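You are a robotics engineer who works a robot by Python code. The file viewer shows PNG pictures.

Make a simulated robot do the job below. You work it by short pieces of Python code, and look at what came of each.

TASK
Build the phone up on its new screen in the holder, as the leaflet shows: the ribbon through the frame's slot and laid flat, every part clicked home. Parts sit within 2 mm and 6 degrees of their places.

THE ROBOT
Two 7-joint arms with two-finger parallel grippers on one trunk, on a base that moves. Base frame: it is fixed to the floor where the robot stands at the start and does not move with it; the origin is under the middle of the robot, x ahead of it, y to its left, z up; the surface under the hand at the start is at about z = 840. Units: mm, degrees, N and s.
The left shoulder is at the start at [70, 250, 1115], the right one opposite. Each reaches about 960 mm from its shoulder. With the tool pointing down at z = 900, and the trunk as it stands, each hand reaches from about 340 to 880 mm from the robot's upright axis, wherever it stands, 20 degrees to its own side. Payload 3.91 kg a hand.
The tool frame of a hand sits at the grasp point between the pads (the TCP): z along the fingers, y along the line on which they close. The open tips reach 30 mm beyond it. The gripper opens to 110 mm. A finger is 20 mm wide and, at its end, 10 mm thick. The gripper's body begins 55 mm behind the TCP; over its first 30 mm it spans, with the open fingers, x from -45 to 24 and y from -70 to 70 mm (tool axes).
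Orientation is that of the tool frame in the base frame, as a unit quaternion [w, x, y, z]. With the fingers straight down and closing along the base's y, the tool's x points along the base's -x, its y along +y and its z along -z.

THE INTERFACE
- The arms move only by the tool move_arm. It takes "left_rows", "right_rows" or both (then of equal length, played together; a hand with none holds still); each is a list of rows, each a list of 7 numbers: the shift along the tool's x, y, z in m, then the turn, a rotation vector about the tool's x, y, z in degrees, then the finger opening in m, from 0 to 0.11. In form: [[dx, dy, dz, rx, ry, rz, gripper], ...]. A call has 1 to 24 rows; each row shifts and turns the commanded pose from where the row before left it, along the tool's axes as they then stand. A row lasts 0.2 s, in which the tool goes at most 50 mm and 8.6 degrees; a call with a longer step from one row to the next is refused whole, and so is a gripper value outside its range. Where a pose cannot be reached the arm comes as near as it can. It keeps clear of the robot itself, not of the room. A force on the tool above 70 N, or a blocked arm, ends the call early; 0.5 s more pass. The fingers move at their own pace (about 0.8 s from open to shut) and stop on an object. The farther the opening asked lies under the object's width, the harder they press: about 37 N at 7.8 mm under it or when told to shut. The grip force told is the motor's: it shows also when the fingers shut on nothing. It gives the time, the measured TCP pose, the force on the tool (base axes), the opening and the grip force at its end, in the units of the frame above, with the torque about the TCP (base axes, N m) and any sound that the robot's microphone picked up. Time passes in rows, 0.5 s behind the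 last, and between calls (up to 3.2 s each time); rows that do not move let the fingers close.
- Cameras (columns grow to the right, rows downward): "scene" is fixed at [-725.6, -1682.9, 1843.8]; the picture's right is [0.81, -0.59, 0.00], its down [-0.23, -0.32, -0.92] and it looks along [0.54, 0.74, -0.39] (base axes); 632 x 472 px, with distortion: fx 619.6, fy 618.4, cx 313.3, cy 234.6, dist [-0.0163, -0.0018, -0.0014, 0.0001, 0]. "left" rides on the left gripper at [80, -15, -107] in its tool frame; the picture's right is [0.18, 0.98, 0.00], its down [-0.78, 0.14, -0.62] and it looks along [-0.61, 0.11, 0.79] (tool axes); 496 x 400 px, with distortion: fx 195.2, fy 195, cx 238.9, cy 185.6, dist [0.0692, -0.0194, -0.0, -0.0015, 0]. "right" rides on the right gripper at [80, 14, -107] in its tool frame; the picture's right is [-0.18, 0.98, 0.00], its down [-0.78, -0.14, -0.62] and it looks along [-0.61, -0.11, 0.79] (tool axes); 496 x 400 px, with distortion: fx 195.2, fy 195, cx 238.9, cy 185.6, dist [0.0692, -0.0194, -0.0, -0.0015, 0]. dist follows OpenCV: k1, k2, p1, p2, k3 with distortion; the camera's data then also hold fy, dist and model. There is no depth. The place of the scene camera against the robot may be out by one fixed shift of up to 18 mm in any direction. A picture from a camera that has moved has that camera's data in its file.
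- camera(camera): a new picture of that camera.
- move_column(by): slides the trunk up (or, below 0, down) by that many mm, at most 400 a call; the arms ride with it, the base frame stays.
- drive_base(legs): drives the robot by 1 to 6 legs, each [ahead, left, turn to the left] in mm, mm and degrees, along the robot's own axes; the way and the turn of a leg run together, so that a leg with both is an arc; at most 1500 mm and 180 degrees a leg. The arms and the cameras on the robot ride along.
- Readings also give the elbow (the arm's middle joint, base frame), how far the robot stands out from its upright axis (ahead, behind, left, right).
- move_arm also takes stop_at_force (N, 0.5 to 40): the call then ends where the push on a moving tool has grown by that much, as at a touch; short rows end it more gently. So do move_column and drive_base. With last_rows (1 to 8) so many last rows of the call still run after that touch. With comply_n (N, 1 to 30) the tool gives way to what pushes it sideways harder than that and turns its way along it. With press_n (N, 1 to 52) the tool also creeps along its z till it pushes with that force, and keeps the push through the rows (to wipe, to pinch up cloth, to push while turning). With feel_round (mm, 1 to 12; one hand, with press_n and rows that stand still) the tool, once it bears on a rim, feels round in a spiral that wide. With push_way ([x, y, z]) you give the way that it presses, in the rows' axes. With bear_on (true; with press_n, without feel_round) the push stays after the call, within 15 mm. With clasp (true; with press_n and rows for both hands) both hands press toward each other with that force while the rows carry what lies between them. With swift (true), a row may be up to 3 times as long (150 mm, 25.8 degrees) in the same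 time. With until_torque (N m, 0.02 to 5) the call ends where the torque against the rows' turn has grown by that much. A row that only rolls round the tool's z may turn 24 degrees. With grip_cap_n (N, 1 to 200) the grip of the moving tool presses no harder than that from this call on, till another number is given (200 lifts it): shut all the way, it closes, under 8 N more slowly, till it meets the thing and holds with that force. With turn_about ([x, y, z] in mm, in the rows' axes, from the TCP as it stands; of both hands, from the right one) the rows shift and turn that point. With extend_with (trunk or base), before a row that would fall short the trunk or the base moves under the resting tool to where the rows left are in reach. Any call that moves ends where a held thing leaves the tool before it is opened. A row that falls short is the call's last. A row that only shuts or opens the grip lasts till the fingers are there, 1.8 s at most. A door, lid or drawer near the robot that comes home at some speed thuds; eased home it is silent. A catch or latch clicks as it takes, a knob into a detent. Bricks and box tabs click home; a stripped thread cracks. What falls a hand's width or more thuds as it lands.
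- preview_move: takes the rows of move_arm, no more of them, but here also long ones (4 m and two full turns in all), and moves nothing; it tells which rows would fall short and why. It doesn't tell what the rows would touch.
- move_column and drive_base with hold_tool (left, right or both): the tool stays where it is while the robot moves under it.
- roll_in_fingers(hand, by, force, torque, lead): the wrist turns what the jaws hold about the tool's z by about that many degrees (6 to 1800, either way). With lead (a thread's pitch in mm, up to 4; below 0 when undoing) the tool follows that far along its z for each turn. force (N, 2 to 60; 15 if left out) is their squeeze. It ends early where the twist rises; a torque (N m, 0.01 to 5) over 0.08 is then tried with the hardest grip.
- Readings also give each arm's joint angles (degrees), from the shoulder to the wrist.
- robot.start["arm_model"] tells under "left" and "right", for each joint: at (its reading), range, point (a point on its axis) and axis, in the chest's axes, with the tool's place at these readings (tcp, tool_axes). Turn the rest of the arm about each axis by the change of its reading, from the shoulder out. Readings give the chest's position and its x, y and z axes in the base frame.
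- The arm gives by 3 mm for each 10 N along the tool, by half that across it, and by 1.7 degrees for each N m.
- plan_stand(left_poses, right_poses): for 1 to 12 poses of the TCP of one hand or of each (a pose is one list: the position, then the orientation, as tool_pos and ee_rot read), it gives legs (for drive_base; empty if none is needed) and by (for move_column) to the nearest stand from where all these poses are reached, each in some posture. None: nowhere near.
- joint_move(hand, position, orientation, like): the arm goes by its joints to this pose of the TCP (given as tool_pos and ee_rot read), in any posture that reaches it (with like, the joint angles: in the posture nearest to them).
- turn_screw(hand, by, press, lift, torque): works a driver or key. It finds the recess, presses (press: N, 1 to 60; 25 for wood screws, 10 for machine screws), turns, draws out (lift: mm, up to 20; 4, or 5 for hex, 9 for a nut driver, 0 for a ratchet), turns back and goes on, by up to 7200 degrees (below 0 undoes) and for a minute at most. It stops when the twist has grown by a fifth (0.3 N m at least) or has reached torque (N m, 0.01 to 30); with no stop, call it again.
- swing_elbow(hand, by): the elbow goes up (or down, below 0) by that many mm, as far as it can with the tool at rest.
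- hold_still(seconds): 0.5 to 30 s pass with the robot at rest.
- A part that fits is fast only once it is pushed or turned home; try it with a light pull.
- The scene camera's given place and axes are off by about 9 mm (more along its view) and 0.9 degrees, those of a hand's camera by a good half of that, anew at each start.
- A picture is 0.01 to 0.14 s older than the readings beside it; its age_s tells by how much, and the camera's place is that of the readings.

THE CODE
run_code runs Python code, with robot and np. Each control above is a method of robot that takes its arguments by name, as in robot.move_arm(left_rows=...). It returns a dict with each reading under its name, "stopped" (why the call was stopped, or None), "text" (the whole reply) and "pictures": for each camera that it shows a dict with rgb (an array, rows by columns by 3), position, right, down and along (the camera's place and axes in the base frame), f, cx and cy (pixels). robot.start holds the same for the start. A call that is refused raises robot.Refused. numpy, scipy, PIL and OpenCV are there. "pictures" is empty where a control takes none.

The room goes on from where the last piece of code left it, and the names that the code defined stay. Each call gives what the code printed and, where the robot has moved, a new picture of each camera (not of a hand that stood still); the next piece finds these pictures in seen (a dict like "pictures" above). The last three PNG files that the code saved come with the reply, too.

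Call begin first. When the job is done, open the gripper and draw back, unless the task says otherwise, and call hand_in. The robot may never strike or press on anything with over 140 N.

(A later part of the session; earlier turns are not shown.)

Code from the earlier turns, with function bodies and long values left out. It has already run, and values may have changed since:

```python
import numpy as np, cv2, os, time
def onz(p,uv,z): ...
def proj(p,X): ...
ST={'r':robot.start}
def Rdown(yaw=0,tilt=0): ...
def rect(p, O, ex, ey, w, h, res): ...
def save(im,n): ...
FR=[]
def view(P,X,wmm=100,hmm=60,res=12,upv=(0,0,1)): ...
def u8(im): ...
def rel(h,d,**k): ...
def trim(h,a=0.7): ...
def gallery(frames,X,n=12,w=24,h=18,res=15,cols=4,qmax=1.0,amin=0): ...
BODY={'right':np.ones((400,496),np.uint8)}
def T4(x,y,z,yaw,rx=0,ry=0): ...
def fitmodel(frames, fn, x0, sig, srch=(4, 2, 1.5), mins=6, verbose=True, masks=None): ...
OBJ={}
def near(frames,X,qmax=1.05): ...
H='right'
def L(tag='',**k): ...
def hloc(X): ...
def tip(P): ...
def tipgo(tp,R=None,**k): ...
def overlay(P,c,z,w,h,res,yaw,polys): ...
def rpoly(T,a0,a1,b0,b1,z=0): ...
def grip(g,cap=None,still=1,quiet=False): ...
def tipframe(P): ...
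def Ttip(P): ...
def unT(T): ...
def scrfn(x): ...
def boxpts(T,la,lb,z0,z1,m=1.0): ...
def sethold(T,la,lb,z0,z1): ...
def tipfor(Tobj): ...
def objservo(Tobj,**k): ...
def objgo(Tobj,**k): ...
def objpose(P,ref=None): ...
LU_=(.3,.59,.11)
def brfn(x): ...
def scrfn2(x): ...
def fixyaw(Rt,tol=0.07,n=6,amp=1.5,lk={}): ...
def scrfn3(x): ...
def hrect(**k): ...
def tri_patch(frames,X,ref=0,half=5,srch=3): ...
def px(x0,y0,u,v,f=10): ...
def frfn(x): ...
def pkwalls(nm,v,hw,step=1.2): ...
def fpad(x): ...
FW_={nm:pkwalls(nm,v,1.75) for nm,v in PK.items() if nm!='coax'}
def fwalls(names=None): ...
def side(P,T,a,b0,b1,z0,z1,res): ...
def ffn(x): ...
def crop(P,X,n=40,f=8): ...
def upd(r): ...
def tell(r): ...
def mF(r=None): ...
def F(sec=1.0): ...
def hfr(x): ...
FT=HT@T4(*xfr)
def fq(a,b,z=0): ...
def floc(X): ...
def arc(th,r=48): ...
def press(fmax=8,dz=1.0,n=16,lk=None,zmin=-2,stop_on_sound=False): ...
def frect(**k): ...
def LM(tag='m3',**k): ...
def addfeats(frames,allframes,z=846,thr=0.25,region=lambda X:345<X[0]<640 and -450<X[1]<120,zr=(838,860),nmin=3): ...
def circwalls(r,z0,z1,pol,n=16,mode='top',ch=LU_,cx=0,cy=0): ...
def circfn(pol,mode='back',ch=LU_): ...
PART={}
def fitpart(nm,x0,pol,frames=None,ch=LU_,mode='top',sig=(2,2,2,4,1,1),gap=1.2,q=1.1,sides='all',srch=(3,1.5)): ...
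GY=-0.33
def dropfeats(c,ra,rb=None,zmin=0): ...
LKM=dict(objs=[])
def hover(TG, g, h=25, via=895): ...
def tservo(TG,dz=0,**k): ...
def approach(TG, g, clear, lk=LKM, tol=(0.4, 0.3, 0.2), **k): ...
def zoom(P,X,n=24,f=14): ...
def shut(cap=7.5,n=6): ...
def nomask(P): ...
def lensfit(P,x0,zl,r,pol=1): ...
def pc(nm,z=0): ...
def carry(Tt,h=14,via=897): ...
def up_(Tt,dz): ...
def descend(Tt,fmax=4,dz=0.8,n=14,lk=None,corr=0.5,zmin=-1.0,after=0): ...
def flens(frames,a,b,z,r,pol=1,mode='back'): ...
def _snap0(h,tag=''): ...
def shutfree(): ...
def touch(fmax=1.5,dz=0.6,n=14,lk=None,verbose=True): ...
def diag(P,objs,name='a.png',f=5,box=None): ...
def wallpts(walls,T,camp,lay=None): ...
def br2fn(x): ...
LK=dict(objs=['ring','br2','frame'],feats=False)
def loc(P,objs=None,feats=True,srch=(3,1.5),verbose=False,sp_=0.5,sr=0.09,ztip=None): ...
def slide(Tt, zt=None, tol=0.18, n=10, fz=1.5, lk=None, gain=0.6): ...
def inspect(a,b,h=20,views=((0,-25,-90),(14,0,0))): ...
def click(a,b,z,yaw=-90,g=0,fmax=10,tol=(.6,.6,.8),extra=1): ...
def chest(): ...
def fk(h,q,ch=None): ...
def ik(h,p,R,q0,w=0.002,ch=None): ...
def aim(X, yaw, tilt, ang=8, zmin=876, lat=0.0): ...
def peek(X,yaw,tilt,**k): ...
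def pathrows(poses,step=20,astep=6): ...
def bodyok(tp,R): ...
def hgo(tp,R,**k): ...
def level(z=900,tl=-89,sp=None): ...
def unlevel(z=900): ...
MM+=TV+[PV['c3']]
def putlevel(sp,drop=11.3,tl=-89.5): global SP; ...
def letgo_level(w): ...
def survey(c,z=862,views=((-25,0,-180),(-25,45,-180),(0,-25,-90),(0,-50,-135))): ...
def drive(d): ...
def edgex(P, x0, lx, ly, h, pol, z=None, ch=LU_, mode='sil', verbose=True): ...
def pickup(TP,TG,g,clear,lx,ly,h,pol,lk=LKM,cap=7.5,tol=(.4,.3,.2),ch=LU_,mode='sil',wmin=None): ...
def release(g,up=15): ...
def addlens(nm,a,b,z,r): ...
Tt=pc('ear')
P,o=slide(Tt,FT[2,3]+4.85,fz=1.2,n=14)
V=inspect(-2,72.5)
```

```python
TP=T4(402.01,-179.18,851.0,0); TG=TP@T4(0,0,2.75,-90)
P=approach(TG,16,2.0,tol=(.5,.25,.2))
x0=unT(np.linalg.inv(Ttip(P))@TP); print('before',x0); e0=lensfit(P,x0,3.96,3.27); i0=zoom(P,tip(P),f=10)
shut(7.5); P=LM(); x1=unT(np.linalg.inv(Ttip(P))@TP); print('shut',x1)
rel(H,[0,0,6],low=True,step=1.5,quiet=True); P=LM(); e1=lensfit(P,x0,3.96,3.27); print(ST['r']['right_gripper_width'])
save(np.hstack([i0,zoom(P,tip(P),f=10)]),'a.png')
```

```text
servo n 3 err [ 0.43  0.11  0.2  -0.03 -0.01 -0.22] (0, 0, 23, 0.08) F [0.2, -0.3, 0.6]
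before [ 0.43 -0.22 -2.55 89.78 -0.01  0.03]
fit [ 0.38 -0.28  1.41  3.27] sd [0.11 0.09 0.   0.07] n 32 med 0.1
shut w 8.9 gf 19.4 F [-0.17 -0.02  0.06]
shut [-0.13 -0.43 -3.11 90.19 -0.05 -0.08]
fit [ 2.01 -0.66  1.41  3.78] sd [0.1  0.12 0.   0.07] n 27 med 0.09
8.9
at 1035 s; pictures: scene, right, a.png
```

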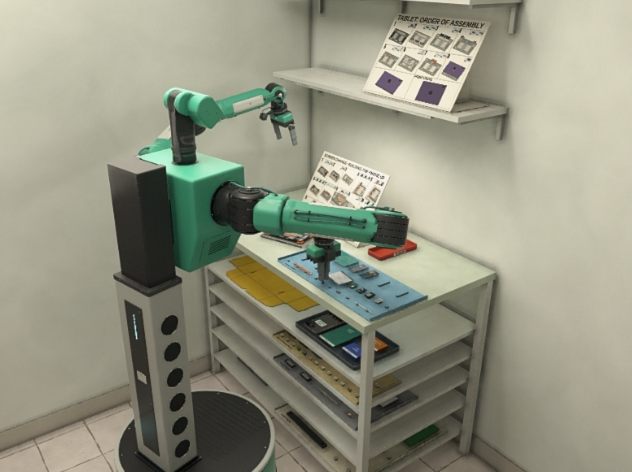

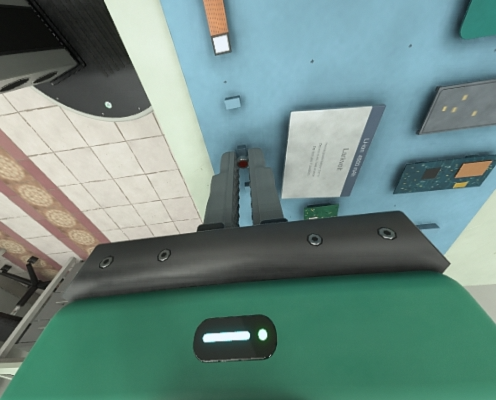

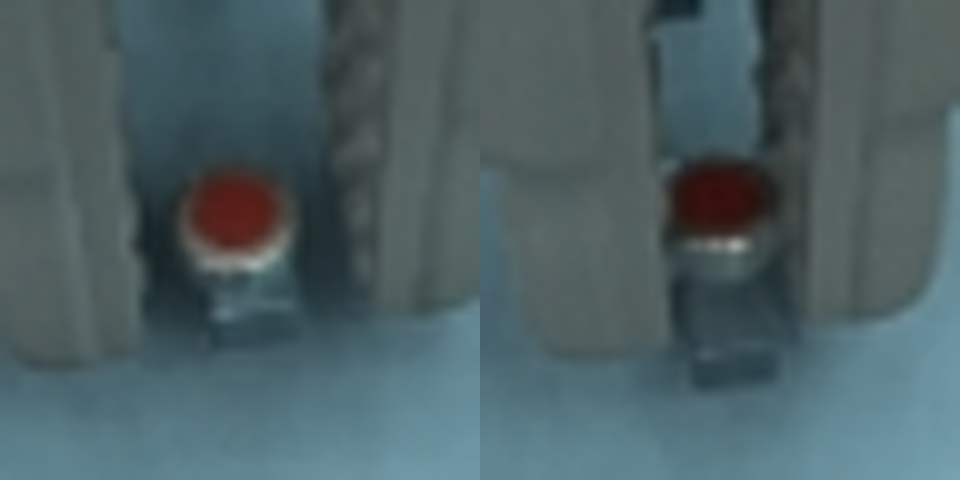

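```python
dropfeats((402,-179),9,zmin=847)
rel(H,[0,0,20],step=5,quiet=True); tipgo((475,-112,880),step=15,quiet=True); trim(H,.6)
tipgo((475,-112,852),low=True,step=5,quiet=True,stop_at_force=3)
P=touch(1.0); i0=zoom(P,tip(P),f=10)
grip(15,still=4); P=LM(); i1=zoom(P,tip(P),f=10); rel(H,[0,0,12],low=True,step=2,quiet=True); V=[LM()]
tipgo((475,-80,862),low=True,g=60,quiet=True,still=1); V.append(LM())
tipgo((450,-112,876),low=True,quiet=True); tipgo((465,-112,876),Rdown(0),quiet=True,still=1); V.append(LM())
X=onz(V[0],[proj(V[0],(475,-113,848.4))[0]],848.4)[0]
xm=fitmodel(V,circfn(1,'top'),[475.3,-113,848.4,3.27],[2,2,1,.1],srch=(4,2,1.5))
save(np.hstack([i0,i1,view(V[2],(475,-113,848),24,24,20)]),'a.png')
```

```text
touch tip [ 475.27 -112.99  844.72] F [1.97 0.52 2.08] steps 14 [0.05 0.04 0.04]
grip w 14.4 gf 0.0 F [0.1, -1.0, 2.9]
fit [ 474.68 -111.76  847.64    3.18] sd [0.06 0.09 0.16 0.04] n 93 med 0.15
at 1066 s; pictures: scene, right, a.png
```

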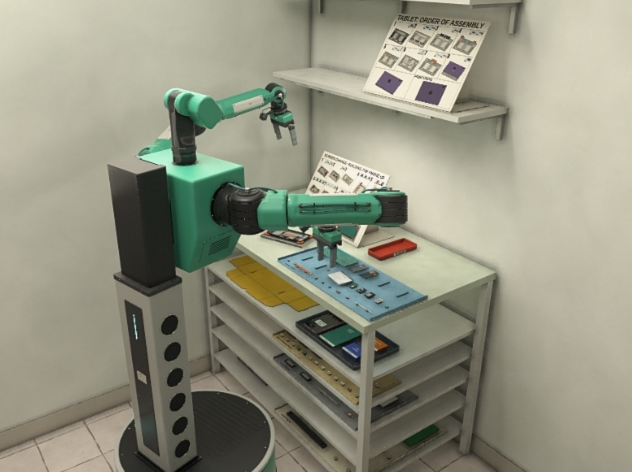

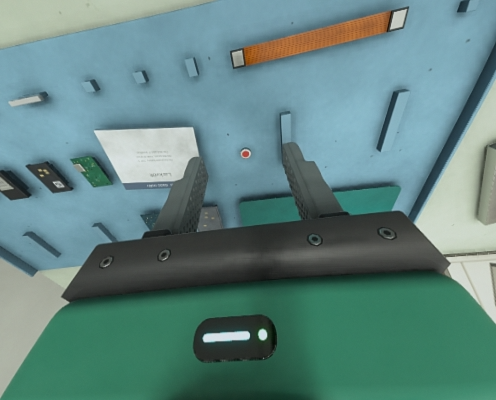

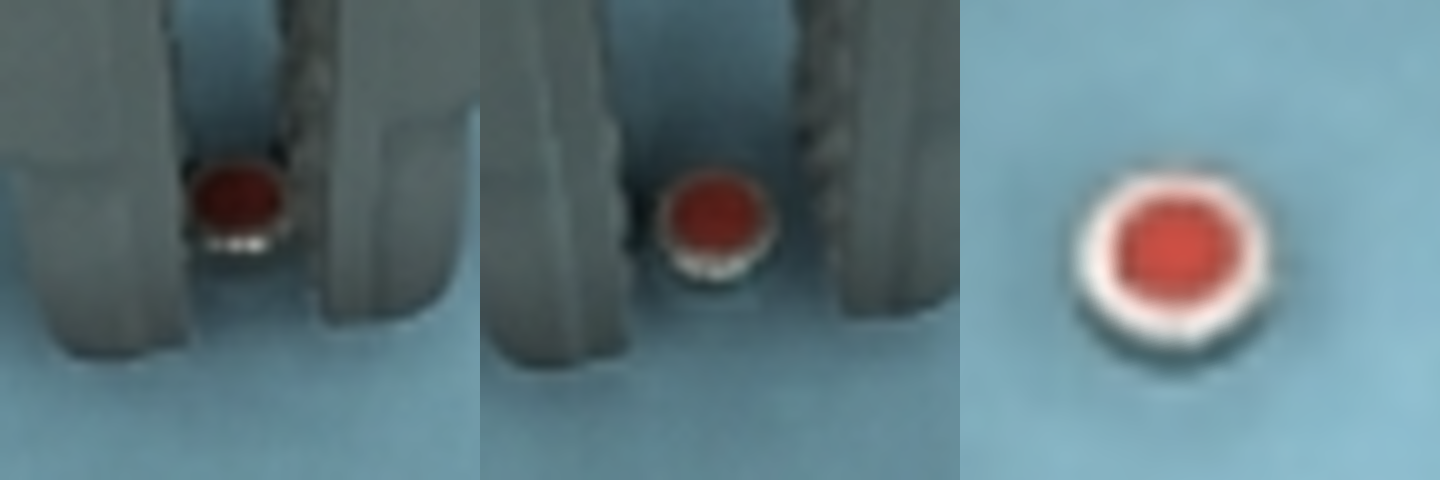

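```python
TP=T4(xm[0],xm[1],xm[2]-3.96,0); TG=TP@T4(0,0,2.6,-90)
P=approach(TG,15,2.0,tol=(.5,.2,.2))
x0=unT(np.linalg.inv(Ttip(P))@TP); print('before',x0); e0=lensfit(P,x0,3.96,3.27); i0=zoom(P,tip(P),f=10)
shut(6); P=LM(); x1=unT(np.linalg.inv(Ttip(P))@TP); print('shut',x1); e1=lensfit(P,x0,3.96,3.27); i1=zoom(P,tip(P),f=10)
rel(H,[0,0,6],low=True,step=1.5,quiet=True); P=LM(); e1=lensfit(P,x0,3.96,3.27); print(ST['r']['right_gripper_width'])
save(np.hstack([i0,i1,zoom(P,tip(P),f=10)]),'a.png')
```

```text
servo n 5 err [ 0.05 -0.04  0.06 -0.11 -0.09  0.06] (0, 0, 22, 0.07) F [-0.4, -0.6, 0.3]
before [ 0.06 -0.37 -2.54 90.06 -0.09  0.11]
fit [ 0.12 -0.3   1.42  3.26] sd [0.09 0.1  0.   0.07] n 32 med 0.07
shut w 9.4 gf 7.5 F [-0.09 -0.04 -0.33]
shut [ 0.51 -0.28 -3.2  90.08 -0.14  0.04]
fit [ 0.64 -1.    1.42  3.46] sd [0.14 0.21 0.   0.13] n 22 med 0.34
fit [ 0.89 -1.66  1.42  3.67] sd [0.13 0.11 0.   0.08] n 32 med 0.21
9.4
at 1078 s; pictures: scene, right, a.png
```

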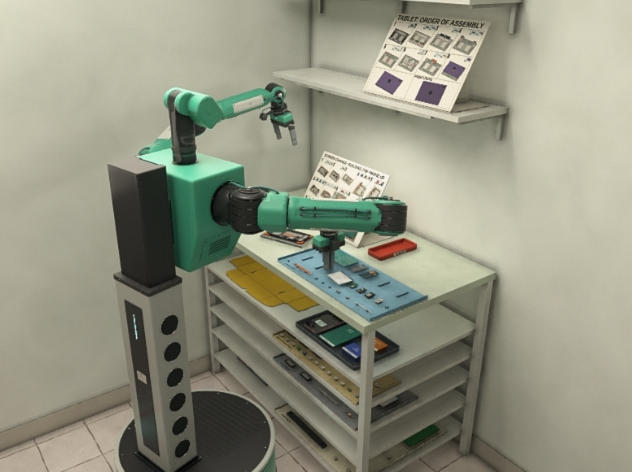

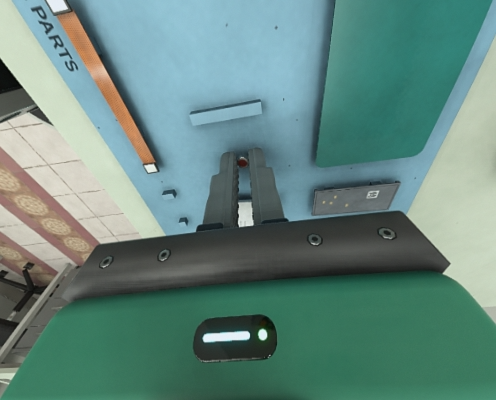

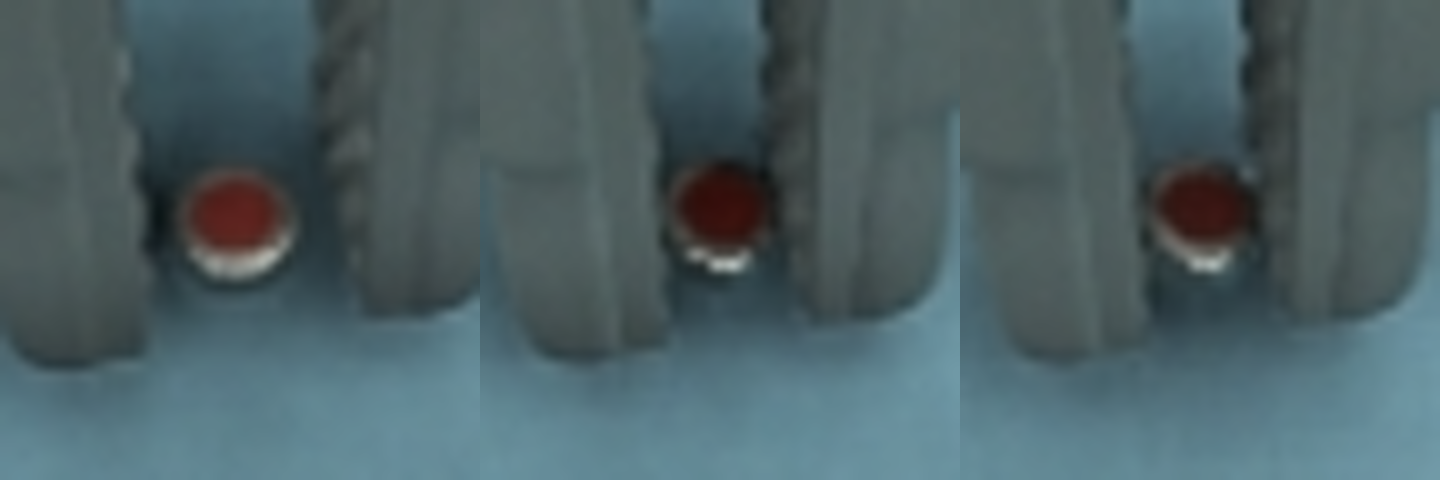

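```python
P=tservo(TG,0.6,tol=(1,1,.4),lk=LKM); grip(15,still=4); rel(H,[0,0,12],low=True,step=2,quiet=True); V=[LM()]
tipgo((475,-80,862),low=True,g=60,quiet=True,still=1); V.append(LM())
tipgo((450,-112,876),low=True,quiet=True); tipgo((465,-112,876),Rdown(0),quiet=True,still=1); V.append(LM())
xm=fitmodel(V,circfn(1,'top'),[474.7,-112,847.7,3.27],[2,2,1,.1],srch=(4,2,1.5))
TP=T4(xm[0],xm[1],xm[2]-3.96,0); TG=TP@T4(0,0,1.55,-90)
P=approach(TG,15,3.0,tol=(.5,.2,.25))
x0=unT(np.linalg.inv(Ttip(P))@TP); print('before',x0); e0=lensfit(P,x0,3.96,3.27); i0=zoom(P,tip(P),f=10)
shut(6); P=LM(); x1=unT(np.linalg.inv(Ttip(P))@TP); print('shut',x1); e1=lensfit(P,x0,3.96,3.27); i1=zoom(P,tip(P),f=10)
rel(H,[0,0,6],low=True,step=1.5,quiet=True); P=LM(); e1=lensfit(P,x0,3.96,3.27); print(ST['r']['right_gripper_width'])
save(np.hstack([i0,i1,zoom(P,tip(P),f=10)]),'a.png')
```

```text
servo n 4 err [-0.4   0.33  0.08 -0.06 -0.12  0.09] (0, 0, 22, 0.08) F [0.5, -0.2, -0.2]
grip w 14.4 gf 0.0 F [0.2, 1.0, -0.2]
fit [ 474.7  -111.8   847.72    3.19] sd [0.07 0.09 0.16 0.04] n 88 med 0.12
  servo n 5 err [-0.32  0.11 -0.09 -0.25 -0.08  0.1 ] (0, 0, 22, 0.08) F [0.2, -0.1, -0.4]
before [-0.32 -0.23 -1.65 90.1  -0.08  0.25]
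fit [-0.32 -0.12  2.31  3.34] sd [0.09 0.09 0.   0.06] n 32 med 0.09
shut w 8.7 gf 23.6 F [0.06 0.42 0.57]
shut [-0.15 -0.6  -1.77 90.1  -0.07  0.07]
fit [ 0.85 -1.11  2.31  3.59] sd [0.12 0.14 0.   0.09] n 26 med 0.24
fit [ 0.91 -1.28  2.31  3.75] sd [0.11 0.11 0.   0.08] n 30 med 0.22
8.7
at 1101 s; pictures: scene, a.png
```

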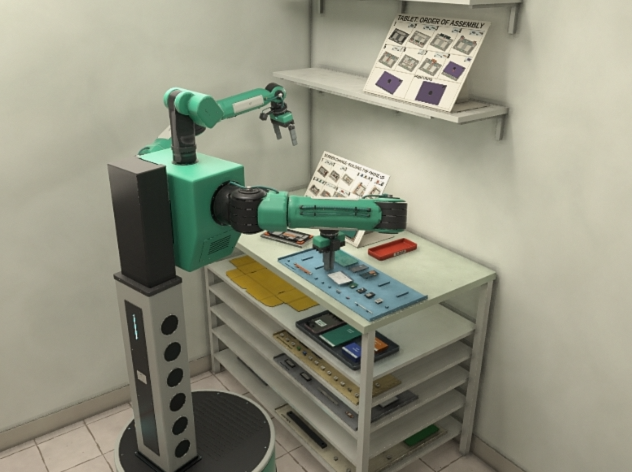

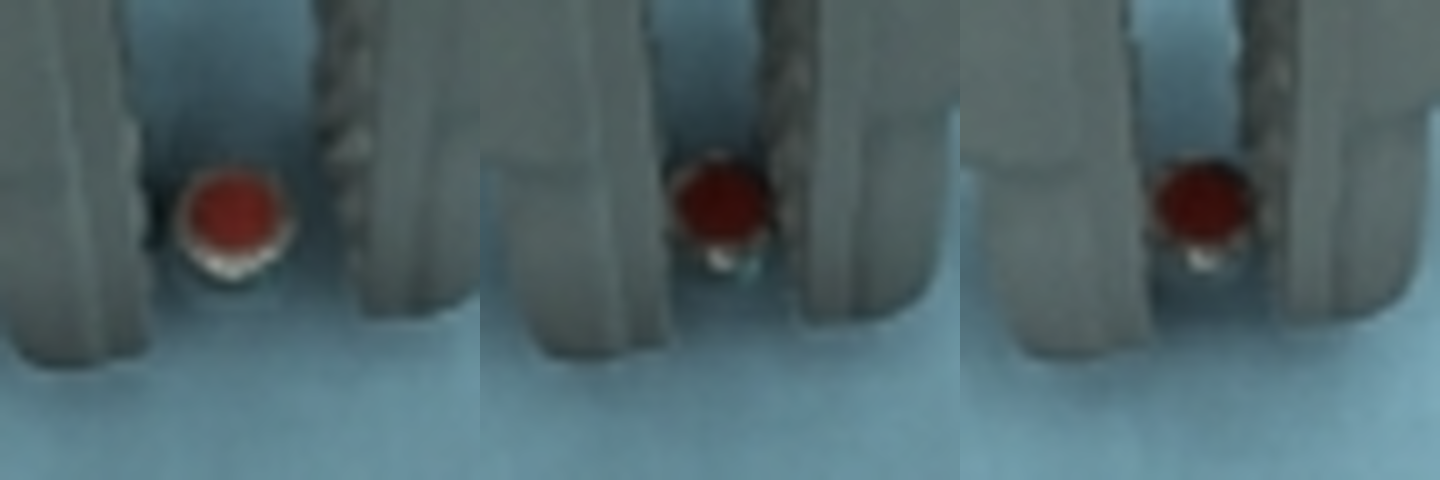

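```python
sethold(T4(0.0,GY,-1.65,90),10,10,0,4)
Tt=pc('motor'); print(unT(Tt), floc(Tt[:3,3]))
print(tipfor(Tt))
carry(Tt,h=14)
P=L('m',**LK); print(objpose(P,Tt),P['sd'])
save(np.hstack([zoom(P,tip(P),n=30,f=10),u8(cv2.resize(P['rgb'],None,fx=1.5,fy=1.5))]),'a.png')
```

```text
[469.02 270.05 855.6   22.03   0.     0.  ] [-28.07  72.48   0.  ]
(array([469.32, 270.17, 857.25]), array([[-0.38,  0.93,  0.  ],
       [ 0.93,  0.38,  0.  ],
       [ 0.  ,  0.  , -1.  ]]))
[ 0.87 -1.19 14.86  0.19  0.08  0.01] [0.15 0.13 0.3 ]
at 1108 s; pictures: scene, right, a.png
```

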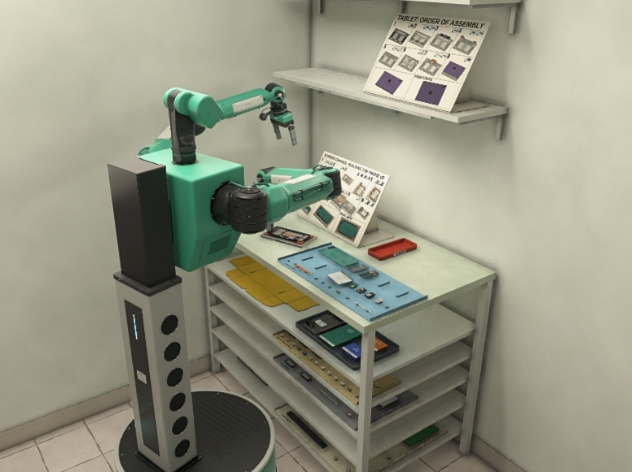

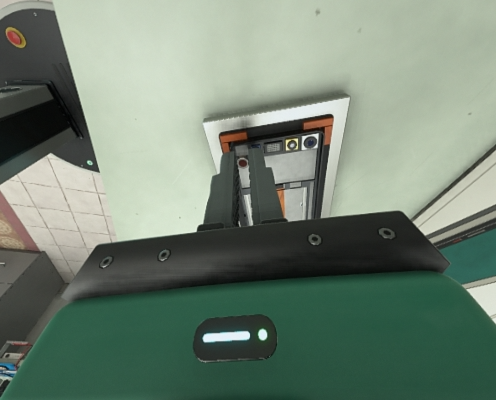

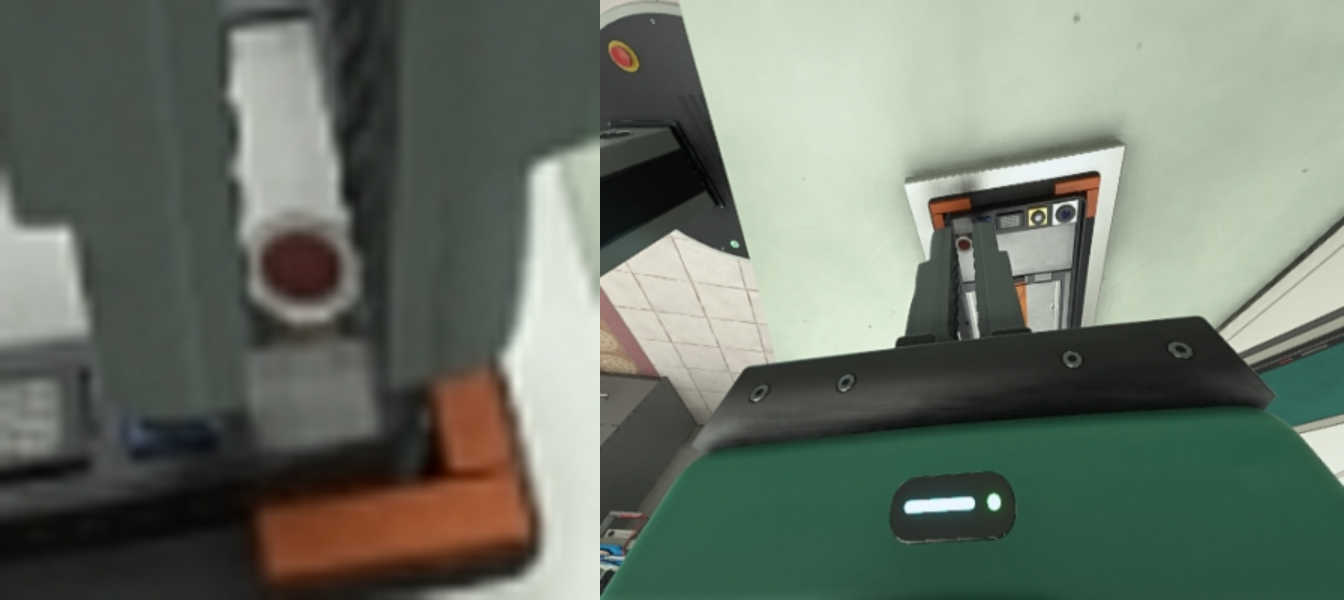

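```python
Q=nomask(P)
for zt in (1.5,2.3):
    x=fitmodel([Q],circfn(-1,'top',(1,-1,0)),[0,GY,zt,3.5],[1.5,1.5,0,.5],srch=(2,1.5),mins=2)
    x=fitmodel([Q],circfn(1,'top',LU_),[0,GY,zt,3.5],[1.5,1.5,0,.5],srch=(2,1.5),mins=2)
im=u8(rect(Q,np.array([15,15,2.0]),[0,-1,0],[-1,0,0],30,30,25))
for k in range(0,31,5):
    cv2.line(im,(k*25,0),(k*25,10),(255,255,0),1); cv2.line(im,(0,k*25),(10,k*25),(255,255,0),1)
cv2.circle(im,(int((15-GY)*25),375),125,(0,255,0),1)
save(im,'a.png')
```

```text
fit [ 1.27 -0.85  1.5   2.99] sd [0.1  0.09 0.   0.07] n 32 med 0.17
fit [ 0.98 -0.87  1.5   3.18] sd [0.1  0.09 0.   0.07] n 32 med 0.17
fit [ 0.78 -0.77  2.3   2.97] sd [0.1  0.09 0.   0.07] n 32 med 0.16
fit [ 0.5  -0.79  2.3   3.16] sd [0.1  0.09 0.   0.07] n 32 med 0.18
at 1108 s; pictures: a.png
```

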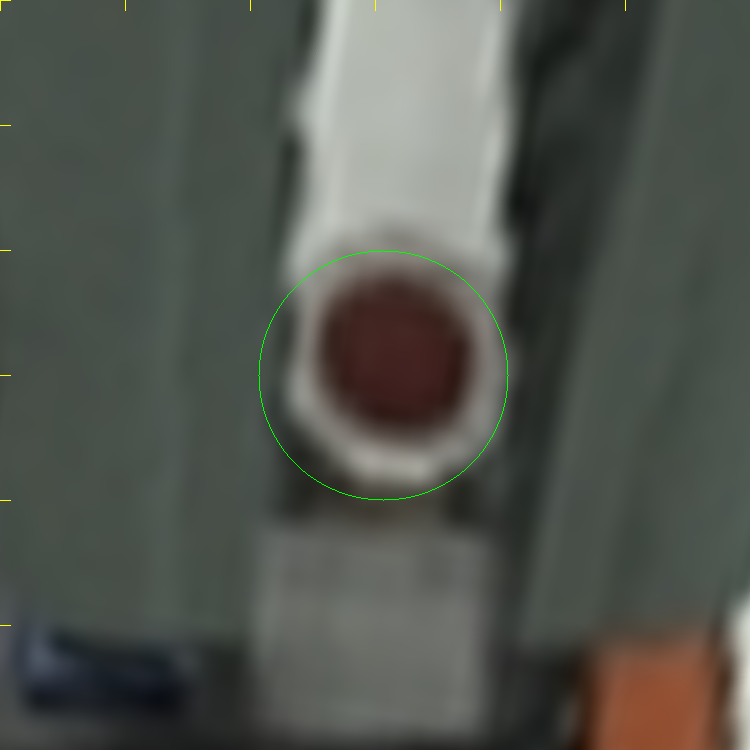

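```python
print(P.keys())
ims=[]
for Pp in FR[-22:]:
    Q=nomask(Pp)
    try:
        x=fitmodel([Q],circfn(-1,'top',(1,-1,0)),[0.3,GY,1.85,3.0],[1.5,1.5,0,.5],srch=(2,1.5),mins=2,verbose=False)
        W_=Ttip(Pp)@np.r_[x[:3],1]
        print(Pp['id'],Pp.get('tag'),Pp.get('g',Pp.get('w')),np.round(x,2),np.round(W_[:3],2),np.round(tip(Pp),2))
    except Exception as e: print(Pp['id'],e)
    im=u8(rect(Q,np.array([10,10,1.85]),[0,-1,0],[-1,0,0],20,20,10)); cv2.circle(im,(int((10-GY)*10),100),50,(0,255,0),1); cv2.putText(im,str(Pp['id']),(3,14),0,.5,(255,255,0),1); ims.append(im)
ims+= [np.zeros_like(ims[0])]*2
save(np.vstack([np.hstack(ims[i:i+8]) for i in range(0,24,8)]),'a.png')
```

```text
dict_keys(['position', 'right', 'down', 'along', 'f', 'cx', 'cy', 'fy', 'dist', 'model', 'age_s', 'rgb', 'h', 'tag', 'tp', 'tR', 'cmd', 'w', 'j', 'chest', 'id', 'pos0', 'Rc0', 'pm', 'Rm', 'p', 'R', 'mask', 'sd', 'q'])
565 servo [[178.2 178.4 180.  ...  97.8  97.8  98. ]
 [176.  180.  180.4 ...  98.4  97.8  97. ]
 [182.6 176.8 179.  ...  97.6  97.6  96.6]
 ...
 [133.2 110.8 103.2 ... 111.4 112.2 112.4]
 [120.4 106.8 104.2 ... 112.6 113.2 113.6]
 [113.8 107.6 106.8 ... 114.8 115.8 117.6]] [ 0.7  -0.68  1.85  3.29] [ 474.69 -112.36  847.36] [ 475.37 -111.66  845.52]
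566 servo [[189.6 167.2 168.4 ...  94.8  93.4  92.6]
 [195.6 181.2 170.  ...  93.8  93.2  91. ]
 [197.4 193.2 176.  ...  94.8  94.6  94. ]
 ...
 [125.6 105.6  98.2 ... 108.4 108.4 109. ]
 [114.  103.2 100.2 ... 109.8 110.  111. ]
 [110.4 104.6 103.8 ... 112.2 110.4 113.8]] [ 0.2  -0.27  1.85  3.23] [ 474.78 -111.92  848.08] [ 475.05 -111.71  846.23]
567 m3 [[206.6 203.6 190.8 ...  98.6  98.4  98.4]
 [209.  207.6 200.4 ...  99.6  97.4  95.8]
 [210.2 209.8 209.8 ...  99.   98.4  97.8]
 ...
 [134.2 112.4 104.6 ... 113.8 113.  112.2]
 [119.  109.  108.4 ... 115.8 114.4 114.6]
 [113.6 108.8 109.6 ... 116.2 116.4 116.4]] [ 0.87 -0.87  1.85  3.26] [ 474.1  -112.13  848.73] [ 474.97 -111.26  846.88]
568 m3 [[215.  213.8 213.2 ... 154.8 155.2 156.8]
 [214.4 214.4 212.8 ... 156.4 157.6 157.8]
 [215.8 214.8 214.8 ... 155.6 156.6 157.8]
 ...
 [130.8 110.8 101.4 ... 109.8 110.2 110.4]
 [119.4 106.8 104.8 ... 110.4 111.4 111. ]
 [112.8 107.6 106.4 ... 113.  113.6 113.4]] [ 0.82 -0.81  1.85  3.27] [ 473.98 -112.6   854.29] [ 474.79 -111.78  852.44]
569 servo [[222.4 221.6 220.8 ... 161.8 162.6 164.6]
 [222.8 221.6 220.  ... 161.2 162.6 166. ]
 [222.8 222.2 222.2 ... 161.4 162.6 162.6]
 ...
 [135.4 115.2 106.6 ... 113.8 113.8 114. ]
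 [123.8 111.2 109.2 ... 114.6 114.6 115.8]
 [117.8 111.8 111.4 ... 117.4 117.8 116.8]] [ 0.94 -0.83  1.85  3.25] [ 473.96 -112.72  854.29] [ 474.79 -111.78  852.44]
570 servo [[184.4 182.6 176.8 ...  86.8  87.8  88.6]
 [184.4 184.4 182.4 ...  85.8  88.2  87.8]
 [187.  184.6 185.  ...  87.2  88.4  86.4]
 ...
 [118.6  98.8  91.8 ... 100.2 100.4  99.6]
 [106.6  95.6  94.6 ... 100.8 101.2 101.8]
 [101.2  96.   95.4 ... 101.4 104.2 103.2]] [ 0.81 -0.87  1.85  3.24] [ 474.83 -112.7   850.29] [ 475.7  -111.88  848.44]
571 servo [[178.6 181.6 182.2 ...  98.8  97.4  97.4]
 [190.  180.2 181.6 ...  98.   98.4  97.8]
 [205.4 186.  181.  ...  98.6  98.   99.4]
 ...
 [132.8 111.8 104.4 ... 112.4 112.2 112.6]
 [119.2 108.  106.8 ... 114.6 114.2 113.2]
 [112.8 108.8 109.8 ... 116.6 116.2 115.8]] [ 0.77 -0.93  1.85  3.23] [ 474.49 -112.58  847.77] [ 475.43 -111.82  845.92]
572 servo [[199.4 198.8 188.2 ...  94.4  93.4  93.8]
 [200.4 199.6 196.8 ...  94.4  94.4  95.8]
 [202.4 201.8 201.8 ...  94.8  94.8  95.4]
 ...
 [127.8 107.2 100.8 ... 108.6 108.4 108.4]
 [113.6 104.  103.2 ... 109.4 109.8 110. ]
 [108.6 102.4 106.4 ... 111.8 111.8 111.4]] [ 0.93 -0.9   1.85  3.25] [ 473.78 -113.09  848.66] [ 474.68 -112.16  846.81]
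573 need at least one array to concatenate
574 need at least one array to concatenate
575 need at least one array to concatenate
576 servo [[210.6 208.8 208.6 ... 153.8 153.  152.2]
 [209.4 209.6 209.  ... 153.8 154.  152.6]
 [211.4 210.4 209.4 ... 154.2 154.4 156.4]
 ...
 [127.6 105.2  99.4 ... 106.4 107.2 107.6]
 [115.4 102.8 100.2 ... 109.6 108.2 109.2]
 [110.  103.2 102.8 ... 110.  110.6 111.4]] [-4.18  0.16  1.85  2.95] [ 475.26 -107.76  855.92] [ 475.1  -111.93  854.06]
577 servo [[206.2 204.2 202.2 ... 153.4 153.  154.6]
 [206.4 204.8 204.6 ... 153.8 154.  154. ]
 [207.6 207.  205.2 ... 153.4 154.  154.4]
 ...
 [128.2 105.4  98.4 ... 107.4 106.6 107.2]
 [115.  102.4 100.6 ... 108.8 108.4 109.2]
 [109.  102.2 102.4 ... 110.6 110.6 110.2]] [-3.04 -0.82  1.85  3.17] [ 475.26 -108.56  854.02] [ 476.09 -111.6   852.17]
578 servo [[211.4 210.8 209.  ... 149.  154.  156.8]
 [212.  211.4 209.4 ... 153.  154.6 156.2]
 [213.  210.6 210.4 ... 154.2 157.  156.2]
 ...
 [128.2 105.8 100.4 ... 110.4 110.4 111.8]
 [116.6 103.4 101.2 ... 111.4 113.  112.4]
 [110.6 104.8 104.2 ... 113.6 113.2 114.2]] [-2.75  0.17  1.85  3.13] [ 475.17 -108.86  853.32] [ 475.01 -111.6   851.46]
579 servo [[196.4 195.  189.  ...  91.6  91.6  92.6]
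 [196.4 195.4 195.4 ...  91.   92.2  92. ]
 [198.  196.6 196.6 ...  91.2  91.6  92.6]
 ...
 [124.8 103.2  98.2 ... 106.  105.6 107.2]
 [113.4  99.8  99.  ... 106.8 107.8 108.6]
 [107.4 101.6 102.2 ... 108.8 107.8 109.8]] [-0.66  0.66  1.85  3.18] [ 474.86 -111.53  848.91] [ 474.21 -112.19  847.06]
580 servo [[175.4 176.6 178.2 ...  96.   95.   96.2]
 [182.  176.  178.2 ...  98.   97.   97. ]
 [191.2 175.6 178.2 ...  96.4  96.6  96. ]
 ...
 [129.2 106.8 103.2 ... 110.4 110.4 111.4]
 [116.2 103.2 103.  ... 111.8 112.8 112.4]
 [110.6 105.  105.4 ... 113.8 113.6 114.2]] [0.94 0.07 1.85 3.27] [ 474.74 -112.49  847.17] [ 474.68 -111.55  845.33]
581 servo [[160.6 162.2 164.2 ...  89.8  87.8  89.8]
 [171.8 162.4 164.2 ...  89.   88.6  89.6]
 [187.2 168.  162.8 ...  90.   90.2  89.2]
 ...
 [118.2  99.2  92.4 ... 101.8 103.4 104.4]
 [107.4  96.8  94.6 ... 104.4 104.4 104.6]
 [102.2  97.6  98.2 ... 105.  106.6 106.4]] [1.25 0.23 1.85 3.25] [ 474.76 -112.53  847.1 ] [ 474.54 -111.28  845.26]
582 servo [[165.  167.4 166.6 ...  91.6  92.   89.6]
 [166.6 166.2 167.  ...  91.4  91.   91. ]
 [181.2 166.6 166.2 ...  90.4  90.4  90. ]
 ...
 [121.8 101.4  95.4 ... 105.2 104.  103.6]
 [109.4  97.8  96.6 ... 105.8 106.6 106.6]
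 [103.8  98.6  99.8 ... 106.8 108.6 107.6]] [ 0.77 -0.07  1.85  3.22] [ 474.68 -112.54  847.17] [ 474.76 -111.77  845.32]
583 servo [[176.2 177.  177.8 ...  97.4  96.4  97.2]
 [178.  176.  178.6 ...  98.4  97.6  98.2]
 [187.6 176.  178.8 ...  97.4  97.6  96.6]
 ...
 [132.2 109.4 100.8 ... 109.8 110.8 109.6]
 [118.6 106.  103.2 ... 112.4 112.  112. ]
 [112.6 106.6 104.8 ... 113.4 112.6 114. ]] [ 0.42 -0.32  1.85  3.24] [ 474.6  -112.55  847.25] [ 474.93 -112.12  845.41]
584 m3 [[178.  179.2 182.  ...  98.6  97.4  98.8]
 [179.8 180.2 181.2 ...  98.2  98.6  98.4]
 [188.2 178.4 180.2 ...  98.2  99.6  97. ]
 ...
 [134.4 111.2 104.2 ... 112.6 113.4 114. ]
 [120.6 108.8 105.4 ... 115.6 115.  115. ]
 [115.6 109.  108.4 ... 117.  117.  117. ]] [ 0.81 -0.89  1.85  3.31] [ 474.41 -112.77  847.38] [ 475.3  -111.96  845.53]
585 m3 [[232.2 230.2 227.6 ... 114.2 158.4 172. ]
 [233.6 231.6 229.  ... 128.8 164.4 171. ]
 [234.8 232.  230.6 ... 142.  170.  172. ]
 ...
 [144.2 121.2 113.4 ... 123.  124.  123.4]
 [131.  117.  114.2 ... 124.  125.6 125.4]
 [126.  119.2 118.8 ... 126.  127.  126.6]] [ 1.08 -0.93  1.85  3.31] [ 474.6  -113.09  852.57] [ 475.53 -112.    850.73]
586 m 8.7 [ 1.04 -0.81  1.85  2.96] [470.22 268.12 873.96] [470.58 269.39 872.11]
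at 1108 s; pictures: a.png
```

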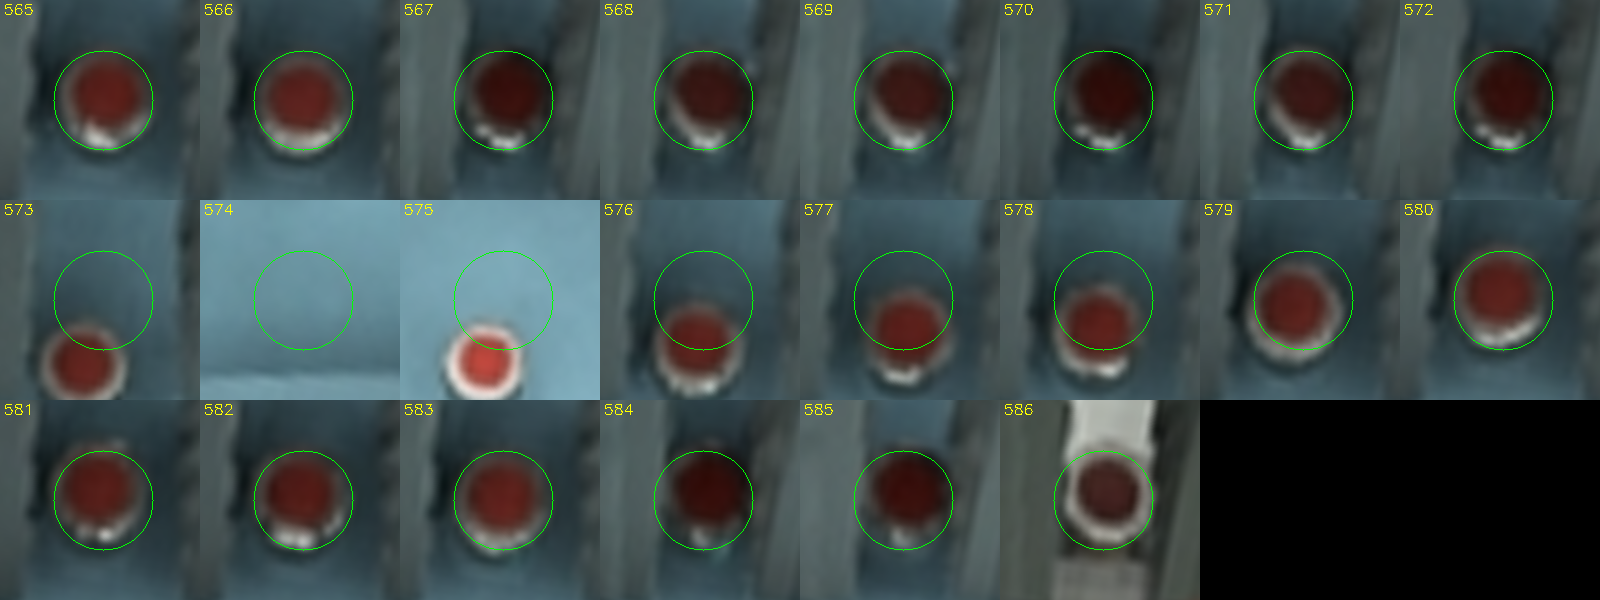

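```python
print(unT(TP), PART.get('motor'))
for Pp in FR[-75:-1]:
    print(Pp['id'],Pp['tag'],Pp['w'],np.round(tip(Pp),1),round(np.degrees(np.arctan2(Pp['R'][1,1],Pp['R'][0,1]))-90),end=' | ')
```

```text
[ 474.7  -111.8   843.76    0.      0.      0.  ] None
512 servo 21.0 [395.1 149.5 847.7] -180 | 513 servo 21.0 [395.  149.9 844.3] -180 | 514 servo 21.0 [394.6 149.3 843. ] -180 | 515 servo 21.0 [394.7 149.5 842.2] -180 | 516 servo 21.0 [395.3 149.2 842.4] -180 | 517 servo 21.0 [395.3 149.6 843.3] -180 | 518 servo 21.0 [395.2 150.1 843. ] -180 | 519 servo 21.0 [394.7 149.7 842.9] -180 | 520 servo 21.0 [395.5 149.1 843. ] -180 | 521 servo 21.0 [395.8 149.1 843.1] -180 | 522 servo 21.0 [395.3 149.7 842.5] -180 | 523 servo 21.0 [394.7 149.4 842.4] -180 | 524  14.6 [395.1 149.7 842.7] -180 | 525  14.6 [394.8 149.5 850.2] -180 | 526 servo 14.6 [494.8 277.2 868.4] -68 | 527 servo 14.6 [495.2 275.7 865.5] -68 | 528 servo 14.6 [494.6 277.2 865.3] -68 | 529 servo 14.6 [494.5 277.5 862.9] -68 | 530 servo 14.6 [494.3 277.6 861.6] -68 | 531 servo 14.6 [494.2 277.5 861.3] -68 | 532 servo 14.6 [494.5 276.7 861.9] -68 | 533  14.6 [494.8 276.9 860.9] -68 | 534  14.6 [494.8 276.7 860.5] -68 | 535  14.6 [494.8 276.7 860.5] -68 | 536  14.6 [494.5 276.3 860.5] -68 | 537  14.6 [494.8 276.6 860.5] -68 | 538  14.6 [494.7 276.7 860.5] -68 | 539 insp 70.2 [503.1 256.4 875.7] -68 | 540 insp 70.2 [505.7 285.9 874.8] 22 | 541 servo 48.0 [469.7 265.4 863.4] -68 | 542 servo 45.9 [470.6 266.  863.2] -68 | 543  44.3 [470.2 266.3 862.5] -68 | 544  44.3 [470.4 266.7 861.6] -68 | 545  44.3 [470.4 266.7 861.6] -68 | 546  44.3 [470.  266.3 860.6] -68 | 547  44.3 [470.  266.2 859.8] -68 | 548 servo 15.7 [ 402.5 -180.3  861. ] -90 | 549 servo 15.7 [ 402.3 -179.1  859. ] -90 | 550 servo 15.7 [ 402.5 -178.8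  854.9] -90 | 551 servo 15.7 [ 402.4 -178.6  853.9] -90 | 552 servo 15.7 [ 402.2 -178.7  853.6] -90 | 553 m3 8.9 [ 402.4 -179.3  854.1] -90 | 554 m3 8.9 [ 402.1 -179.2  859.5] -90 | 555  8.9 [ 475.3 -113.   844.7] -90 | 556 m3 14.4 [ 474.9 -112.6  844.7] -90 | 557 m3 14.8 [ 474.7 -112.8  855.5] -90 | 558 m3 59.7 [474.6 -80.8 862.5] -90 | 559 m3 59.7 [ 465.  -112.4  876.1] 0 | 560 servo 14.8 [ 474.4 -111.8  854.5] -90 | 561 servo 14.8 [ 474.8 -111.2  851.5] -90 | 562 servo 14.8 [ 475.2 -111.4  848. ] -90 | 563 servo 14.8 [ 474.5 -111.6  846.6] -90 | 564 servo 14.8 [ 475.1 -111.7  845.9] -90 | 565 servo 14.8 [ 475.4 -111.7  845.5] -90 | 566 servo 14.8 [ 475.1 -111.7  846.2] -90 | 567 m3 9.4 [ 475.  -111.3  846.9] -90 | 568 m3 9.4 [ 474.8 -111.8  852.4] -90 | 569 servo 9.4 [ 474.8 -111.8  852.4] -90 | 570 servo 9.4 [ 475.7 -111.9  848.4] -90 | 571 servo 9.4 [ 475.4 -111.8  845.9] -90 | 572 servo 9.4 [ 474.7 -112.2  846.8] -90 | 573 m3 14.4 [ 473.9 -111.5  858.6] -90 | 574 m3 59.7 [474.1 -78.9 861.8] -90 | 575 m3 59.7 [ 464.2 -111.3  876.1] 0 | 576 servo 15.1 [ 475.1 -111.9  854.1] -90 | 577 servo 15.1 [ 476.1 -111.6  852.2] -90 | 578 servo 15.1 [ 475.  -111.6  851.5] -90 | 579 servo 15.1 [ 474.2 -112.2  847.1] -90 | 580 servo 15.1 [ 474.7 -111.5  845.3] -90 | 581 servo 15.1 [ 474.5 -111.3  845.3] -90 | 582 servo 15.1 [ 474.8 -111.8  845.3] -90 | 583 servo 15.1 [ 474.9 -112.1  845.4] -90 | 584 m3 8.7 [ 475.3 -112.   845.5] -90 | 585 m3 8.7 [ 475.5 -112.   850.7] -90 |
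at 1108 s; pictures: none, as the robot has not moved
```

```python
for ids in ([573,574,575,576,577,578,579,580,581,582,583],[574,575],[557,558,559,560,561,562,563,564,565,566],[558,559]):
    fs=[dict(FR[i],mask=BODY[H]) for i in ids]
    for ch,pol in (((1,-1,0),-1),(LU_,1)):
        x=fitmodel(fs,circfn(pol,'top',ch),[474.7,-111.8,848.3,3.1],[2,2,2,.3],srch=(2,1.5),mins=2)
fs=near(MM,(402.3,-179,856),1.1); print(len(fs))
x=fitmodel(fs,circfn(-1,'top',(1,-1,0)),[402.3,-179,855,3.1],[2,2,2,.3],srch=(3,2,1.5),mins=2)
save(gallery(fs+[FR[i] for i in (574,575)],x[:3],n=8),'a.png')
save(gallery([FR[i] for i in (574,575,558,559)],(474.7,-111.8,846),n=4,res=16),'b.png')
```

```text
fit [ 474.76 -111.95  848.06    3.23] sd [0.03 0.08 0.13 0.02] n 352 med 0.1
fit [ 474.74 -111.82  847.64    3.27] sd [0.03 0.09 0.15 0.02] n 350 med 0.16
fit [ 474.81 -111.78  847.73    3.2 ] sd [0.08 0.1  0.16 0.05] n 64 med 0.06
fit [ 474.75 -111.75  847.58    3.14] sd [0.1  0.1  0.18 0.06] n 62 med 0.12
fit [ 474.75 -111.91  848.05    3.25] sd [0.03 0.08 0.13 0.02] n 320 med 0.08
fit [ 474.71 -111.78  847.67    3.25] sd [0.03 0.09 0.16 0.02] n 315 med 0.12
fit [ 474.8  -111.89  847.92    3.19] sd [0.08 0.09 0.16 0.05] n 64 med 0.08
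fit [ 474.69 -111.75  847.6     3.09] sd [0.09 0.09 0.17 0.05] n 61 med 0.07
16
fit [ 402.01 -179.19  855.25    3.23] sd [0.02 0.02 0.05 0.02] n 384 med 0.11
at 1108 s; pictures: a.png, b.png
```

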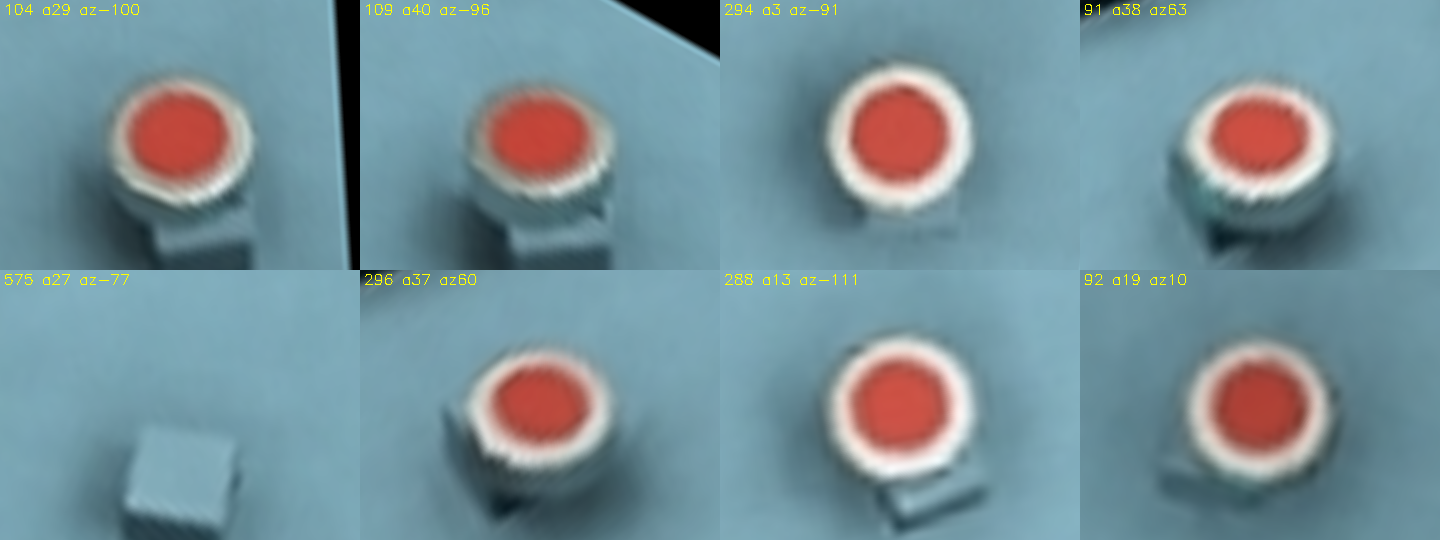

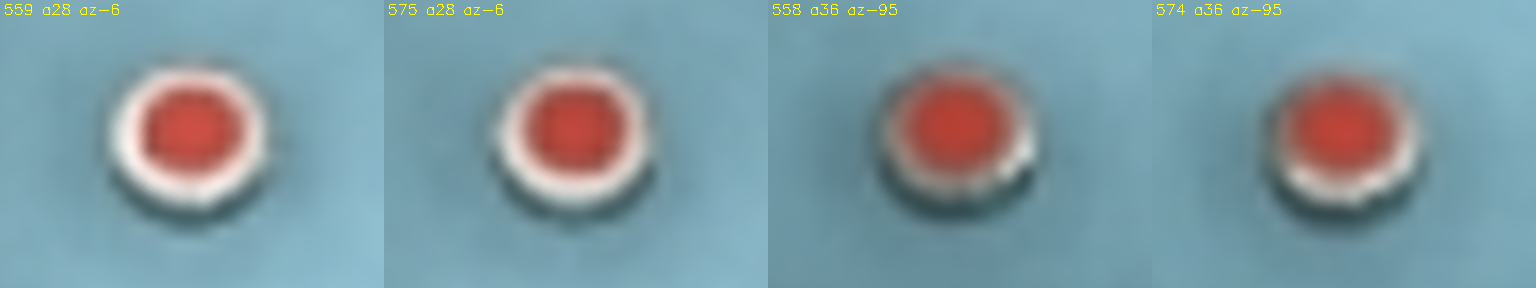

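```python
sethold(T4(0.5,-0.7,-1.65,90),10,10,0,4)
P=objservo(up_(Tt,6.5),tol=(.3,.3,.5),lk=LK,gain=.6)
P=touch(1.2,lk=LK); print(floc(tip(P)))
P,o=slide(Tt,FT[2,3]+6.0)
Q=nomask(P); x=fitmodel([Q],circfn(-1,'top',(1,-1,0)),[0.5,GY,2.35,3.0],[1.5,1.5,0,.5],srch=(2,1.5),mins=2)
save(zoom(P,tip(P),n=30,f=12),'a.png')
```

```text
Traceback (most recent call last):
  File "code126", line 2, in <module>
    P=objservo(up_(Tt,6.5),tol=(.3,.3,.5),lk=LK,gain=.6)
  File "code52", line 10, in objservo
    tp,R=tipfor(Tobj); return servo(Tobj[:3,3],R,off=IN['T'][:3,3],**k)
                              ~~~~~^^^^^^^^^^^^^^^^^^^^^^^^^^^^^^^^^^^^
  File "code49", line 14, in servo
    if np.abs(e).max()>7 or np.abs(w).max()>3: raise Stop('servo error too large %s'%log[-1])
                                               ^^^^^^^^^^^^^^^^^^^^^^^^^^^^^^^^^^^^^^^^^^^^^^
Stop: servo error too large [-1.69 -0.5  -8.36  0.01 -0.08 -0.19]
at 1108 s; pictures: none, as the robot has not moved
```

```python
rel(H,[0,0,-6],low=True,step=3,quiet=True)
P=objservo(up_(Tt,6.8),tol=(.3,.3,.5),lk=LK,gain=.6)
P=touch(1.2,lk=LK); print(floc(tip(P)))
P,o=slide(Tt,FT[2,3]+6.0)
Q=nomask(P); x=fitmodel([Q],circfn(-1,'top',(1,-1,0)),[0.5,GY,2.35,3.0],[1.5,1.5,0,.5],srch=(2,1.5),mins=2)
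save(zoom(P,tip(P),n=30,f=12),'a.png')
```

```text
servo n 8 err [ 0.16  0.05  0.2   0.01 -0.1  -0.19] (119, 0.13, 0, 0) F [-0.3, 0.0, -0.7]
touch tip [469.71 270.65 861.69] F [-0.04 -0.35  1.55] steps 5 [0.16 0.14 0.3 ]
[-27.2   72.78   6.08]
   [ 0.19 -0.24  4.36  0.19  0.05  0.  ] F [-0.17 -0.31  1.55]
   [ 0.18 -0.21  4.36  0.19  0.04 -0.  ] F [ 0.35 -0.51  2.19]
   [ 0.17 -0.2   4.36  0.19  0.04  0.  ] F [ 0.2  -0.22  1.74]
   [ 0.17 -0.18  4.36  0.19  0.05  0.  ] F [-0.03  0.29  1.8 ]
   [ 0.17 -0.17  4.36  0.19  0.05  0.  ] F [ 0.24 -0.29  1.77]
fit [ 0.7  -0.75  2.35  2.98] sd [0.09 0.09 0.   0.06] n 32 med 0.1
at 1122 s; pictures: scene, right, a.png
```

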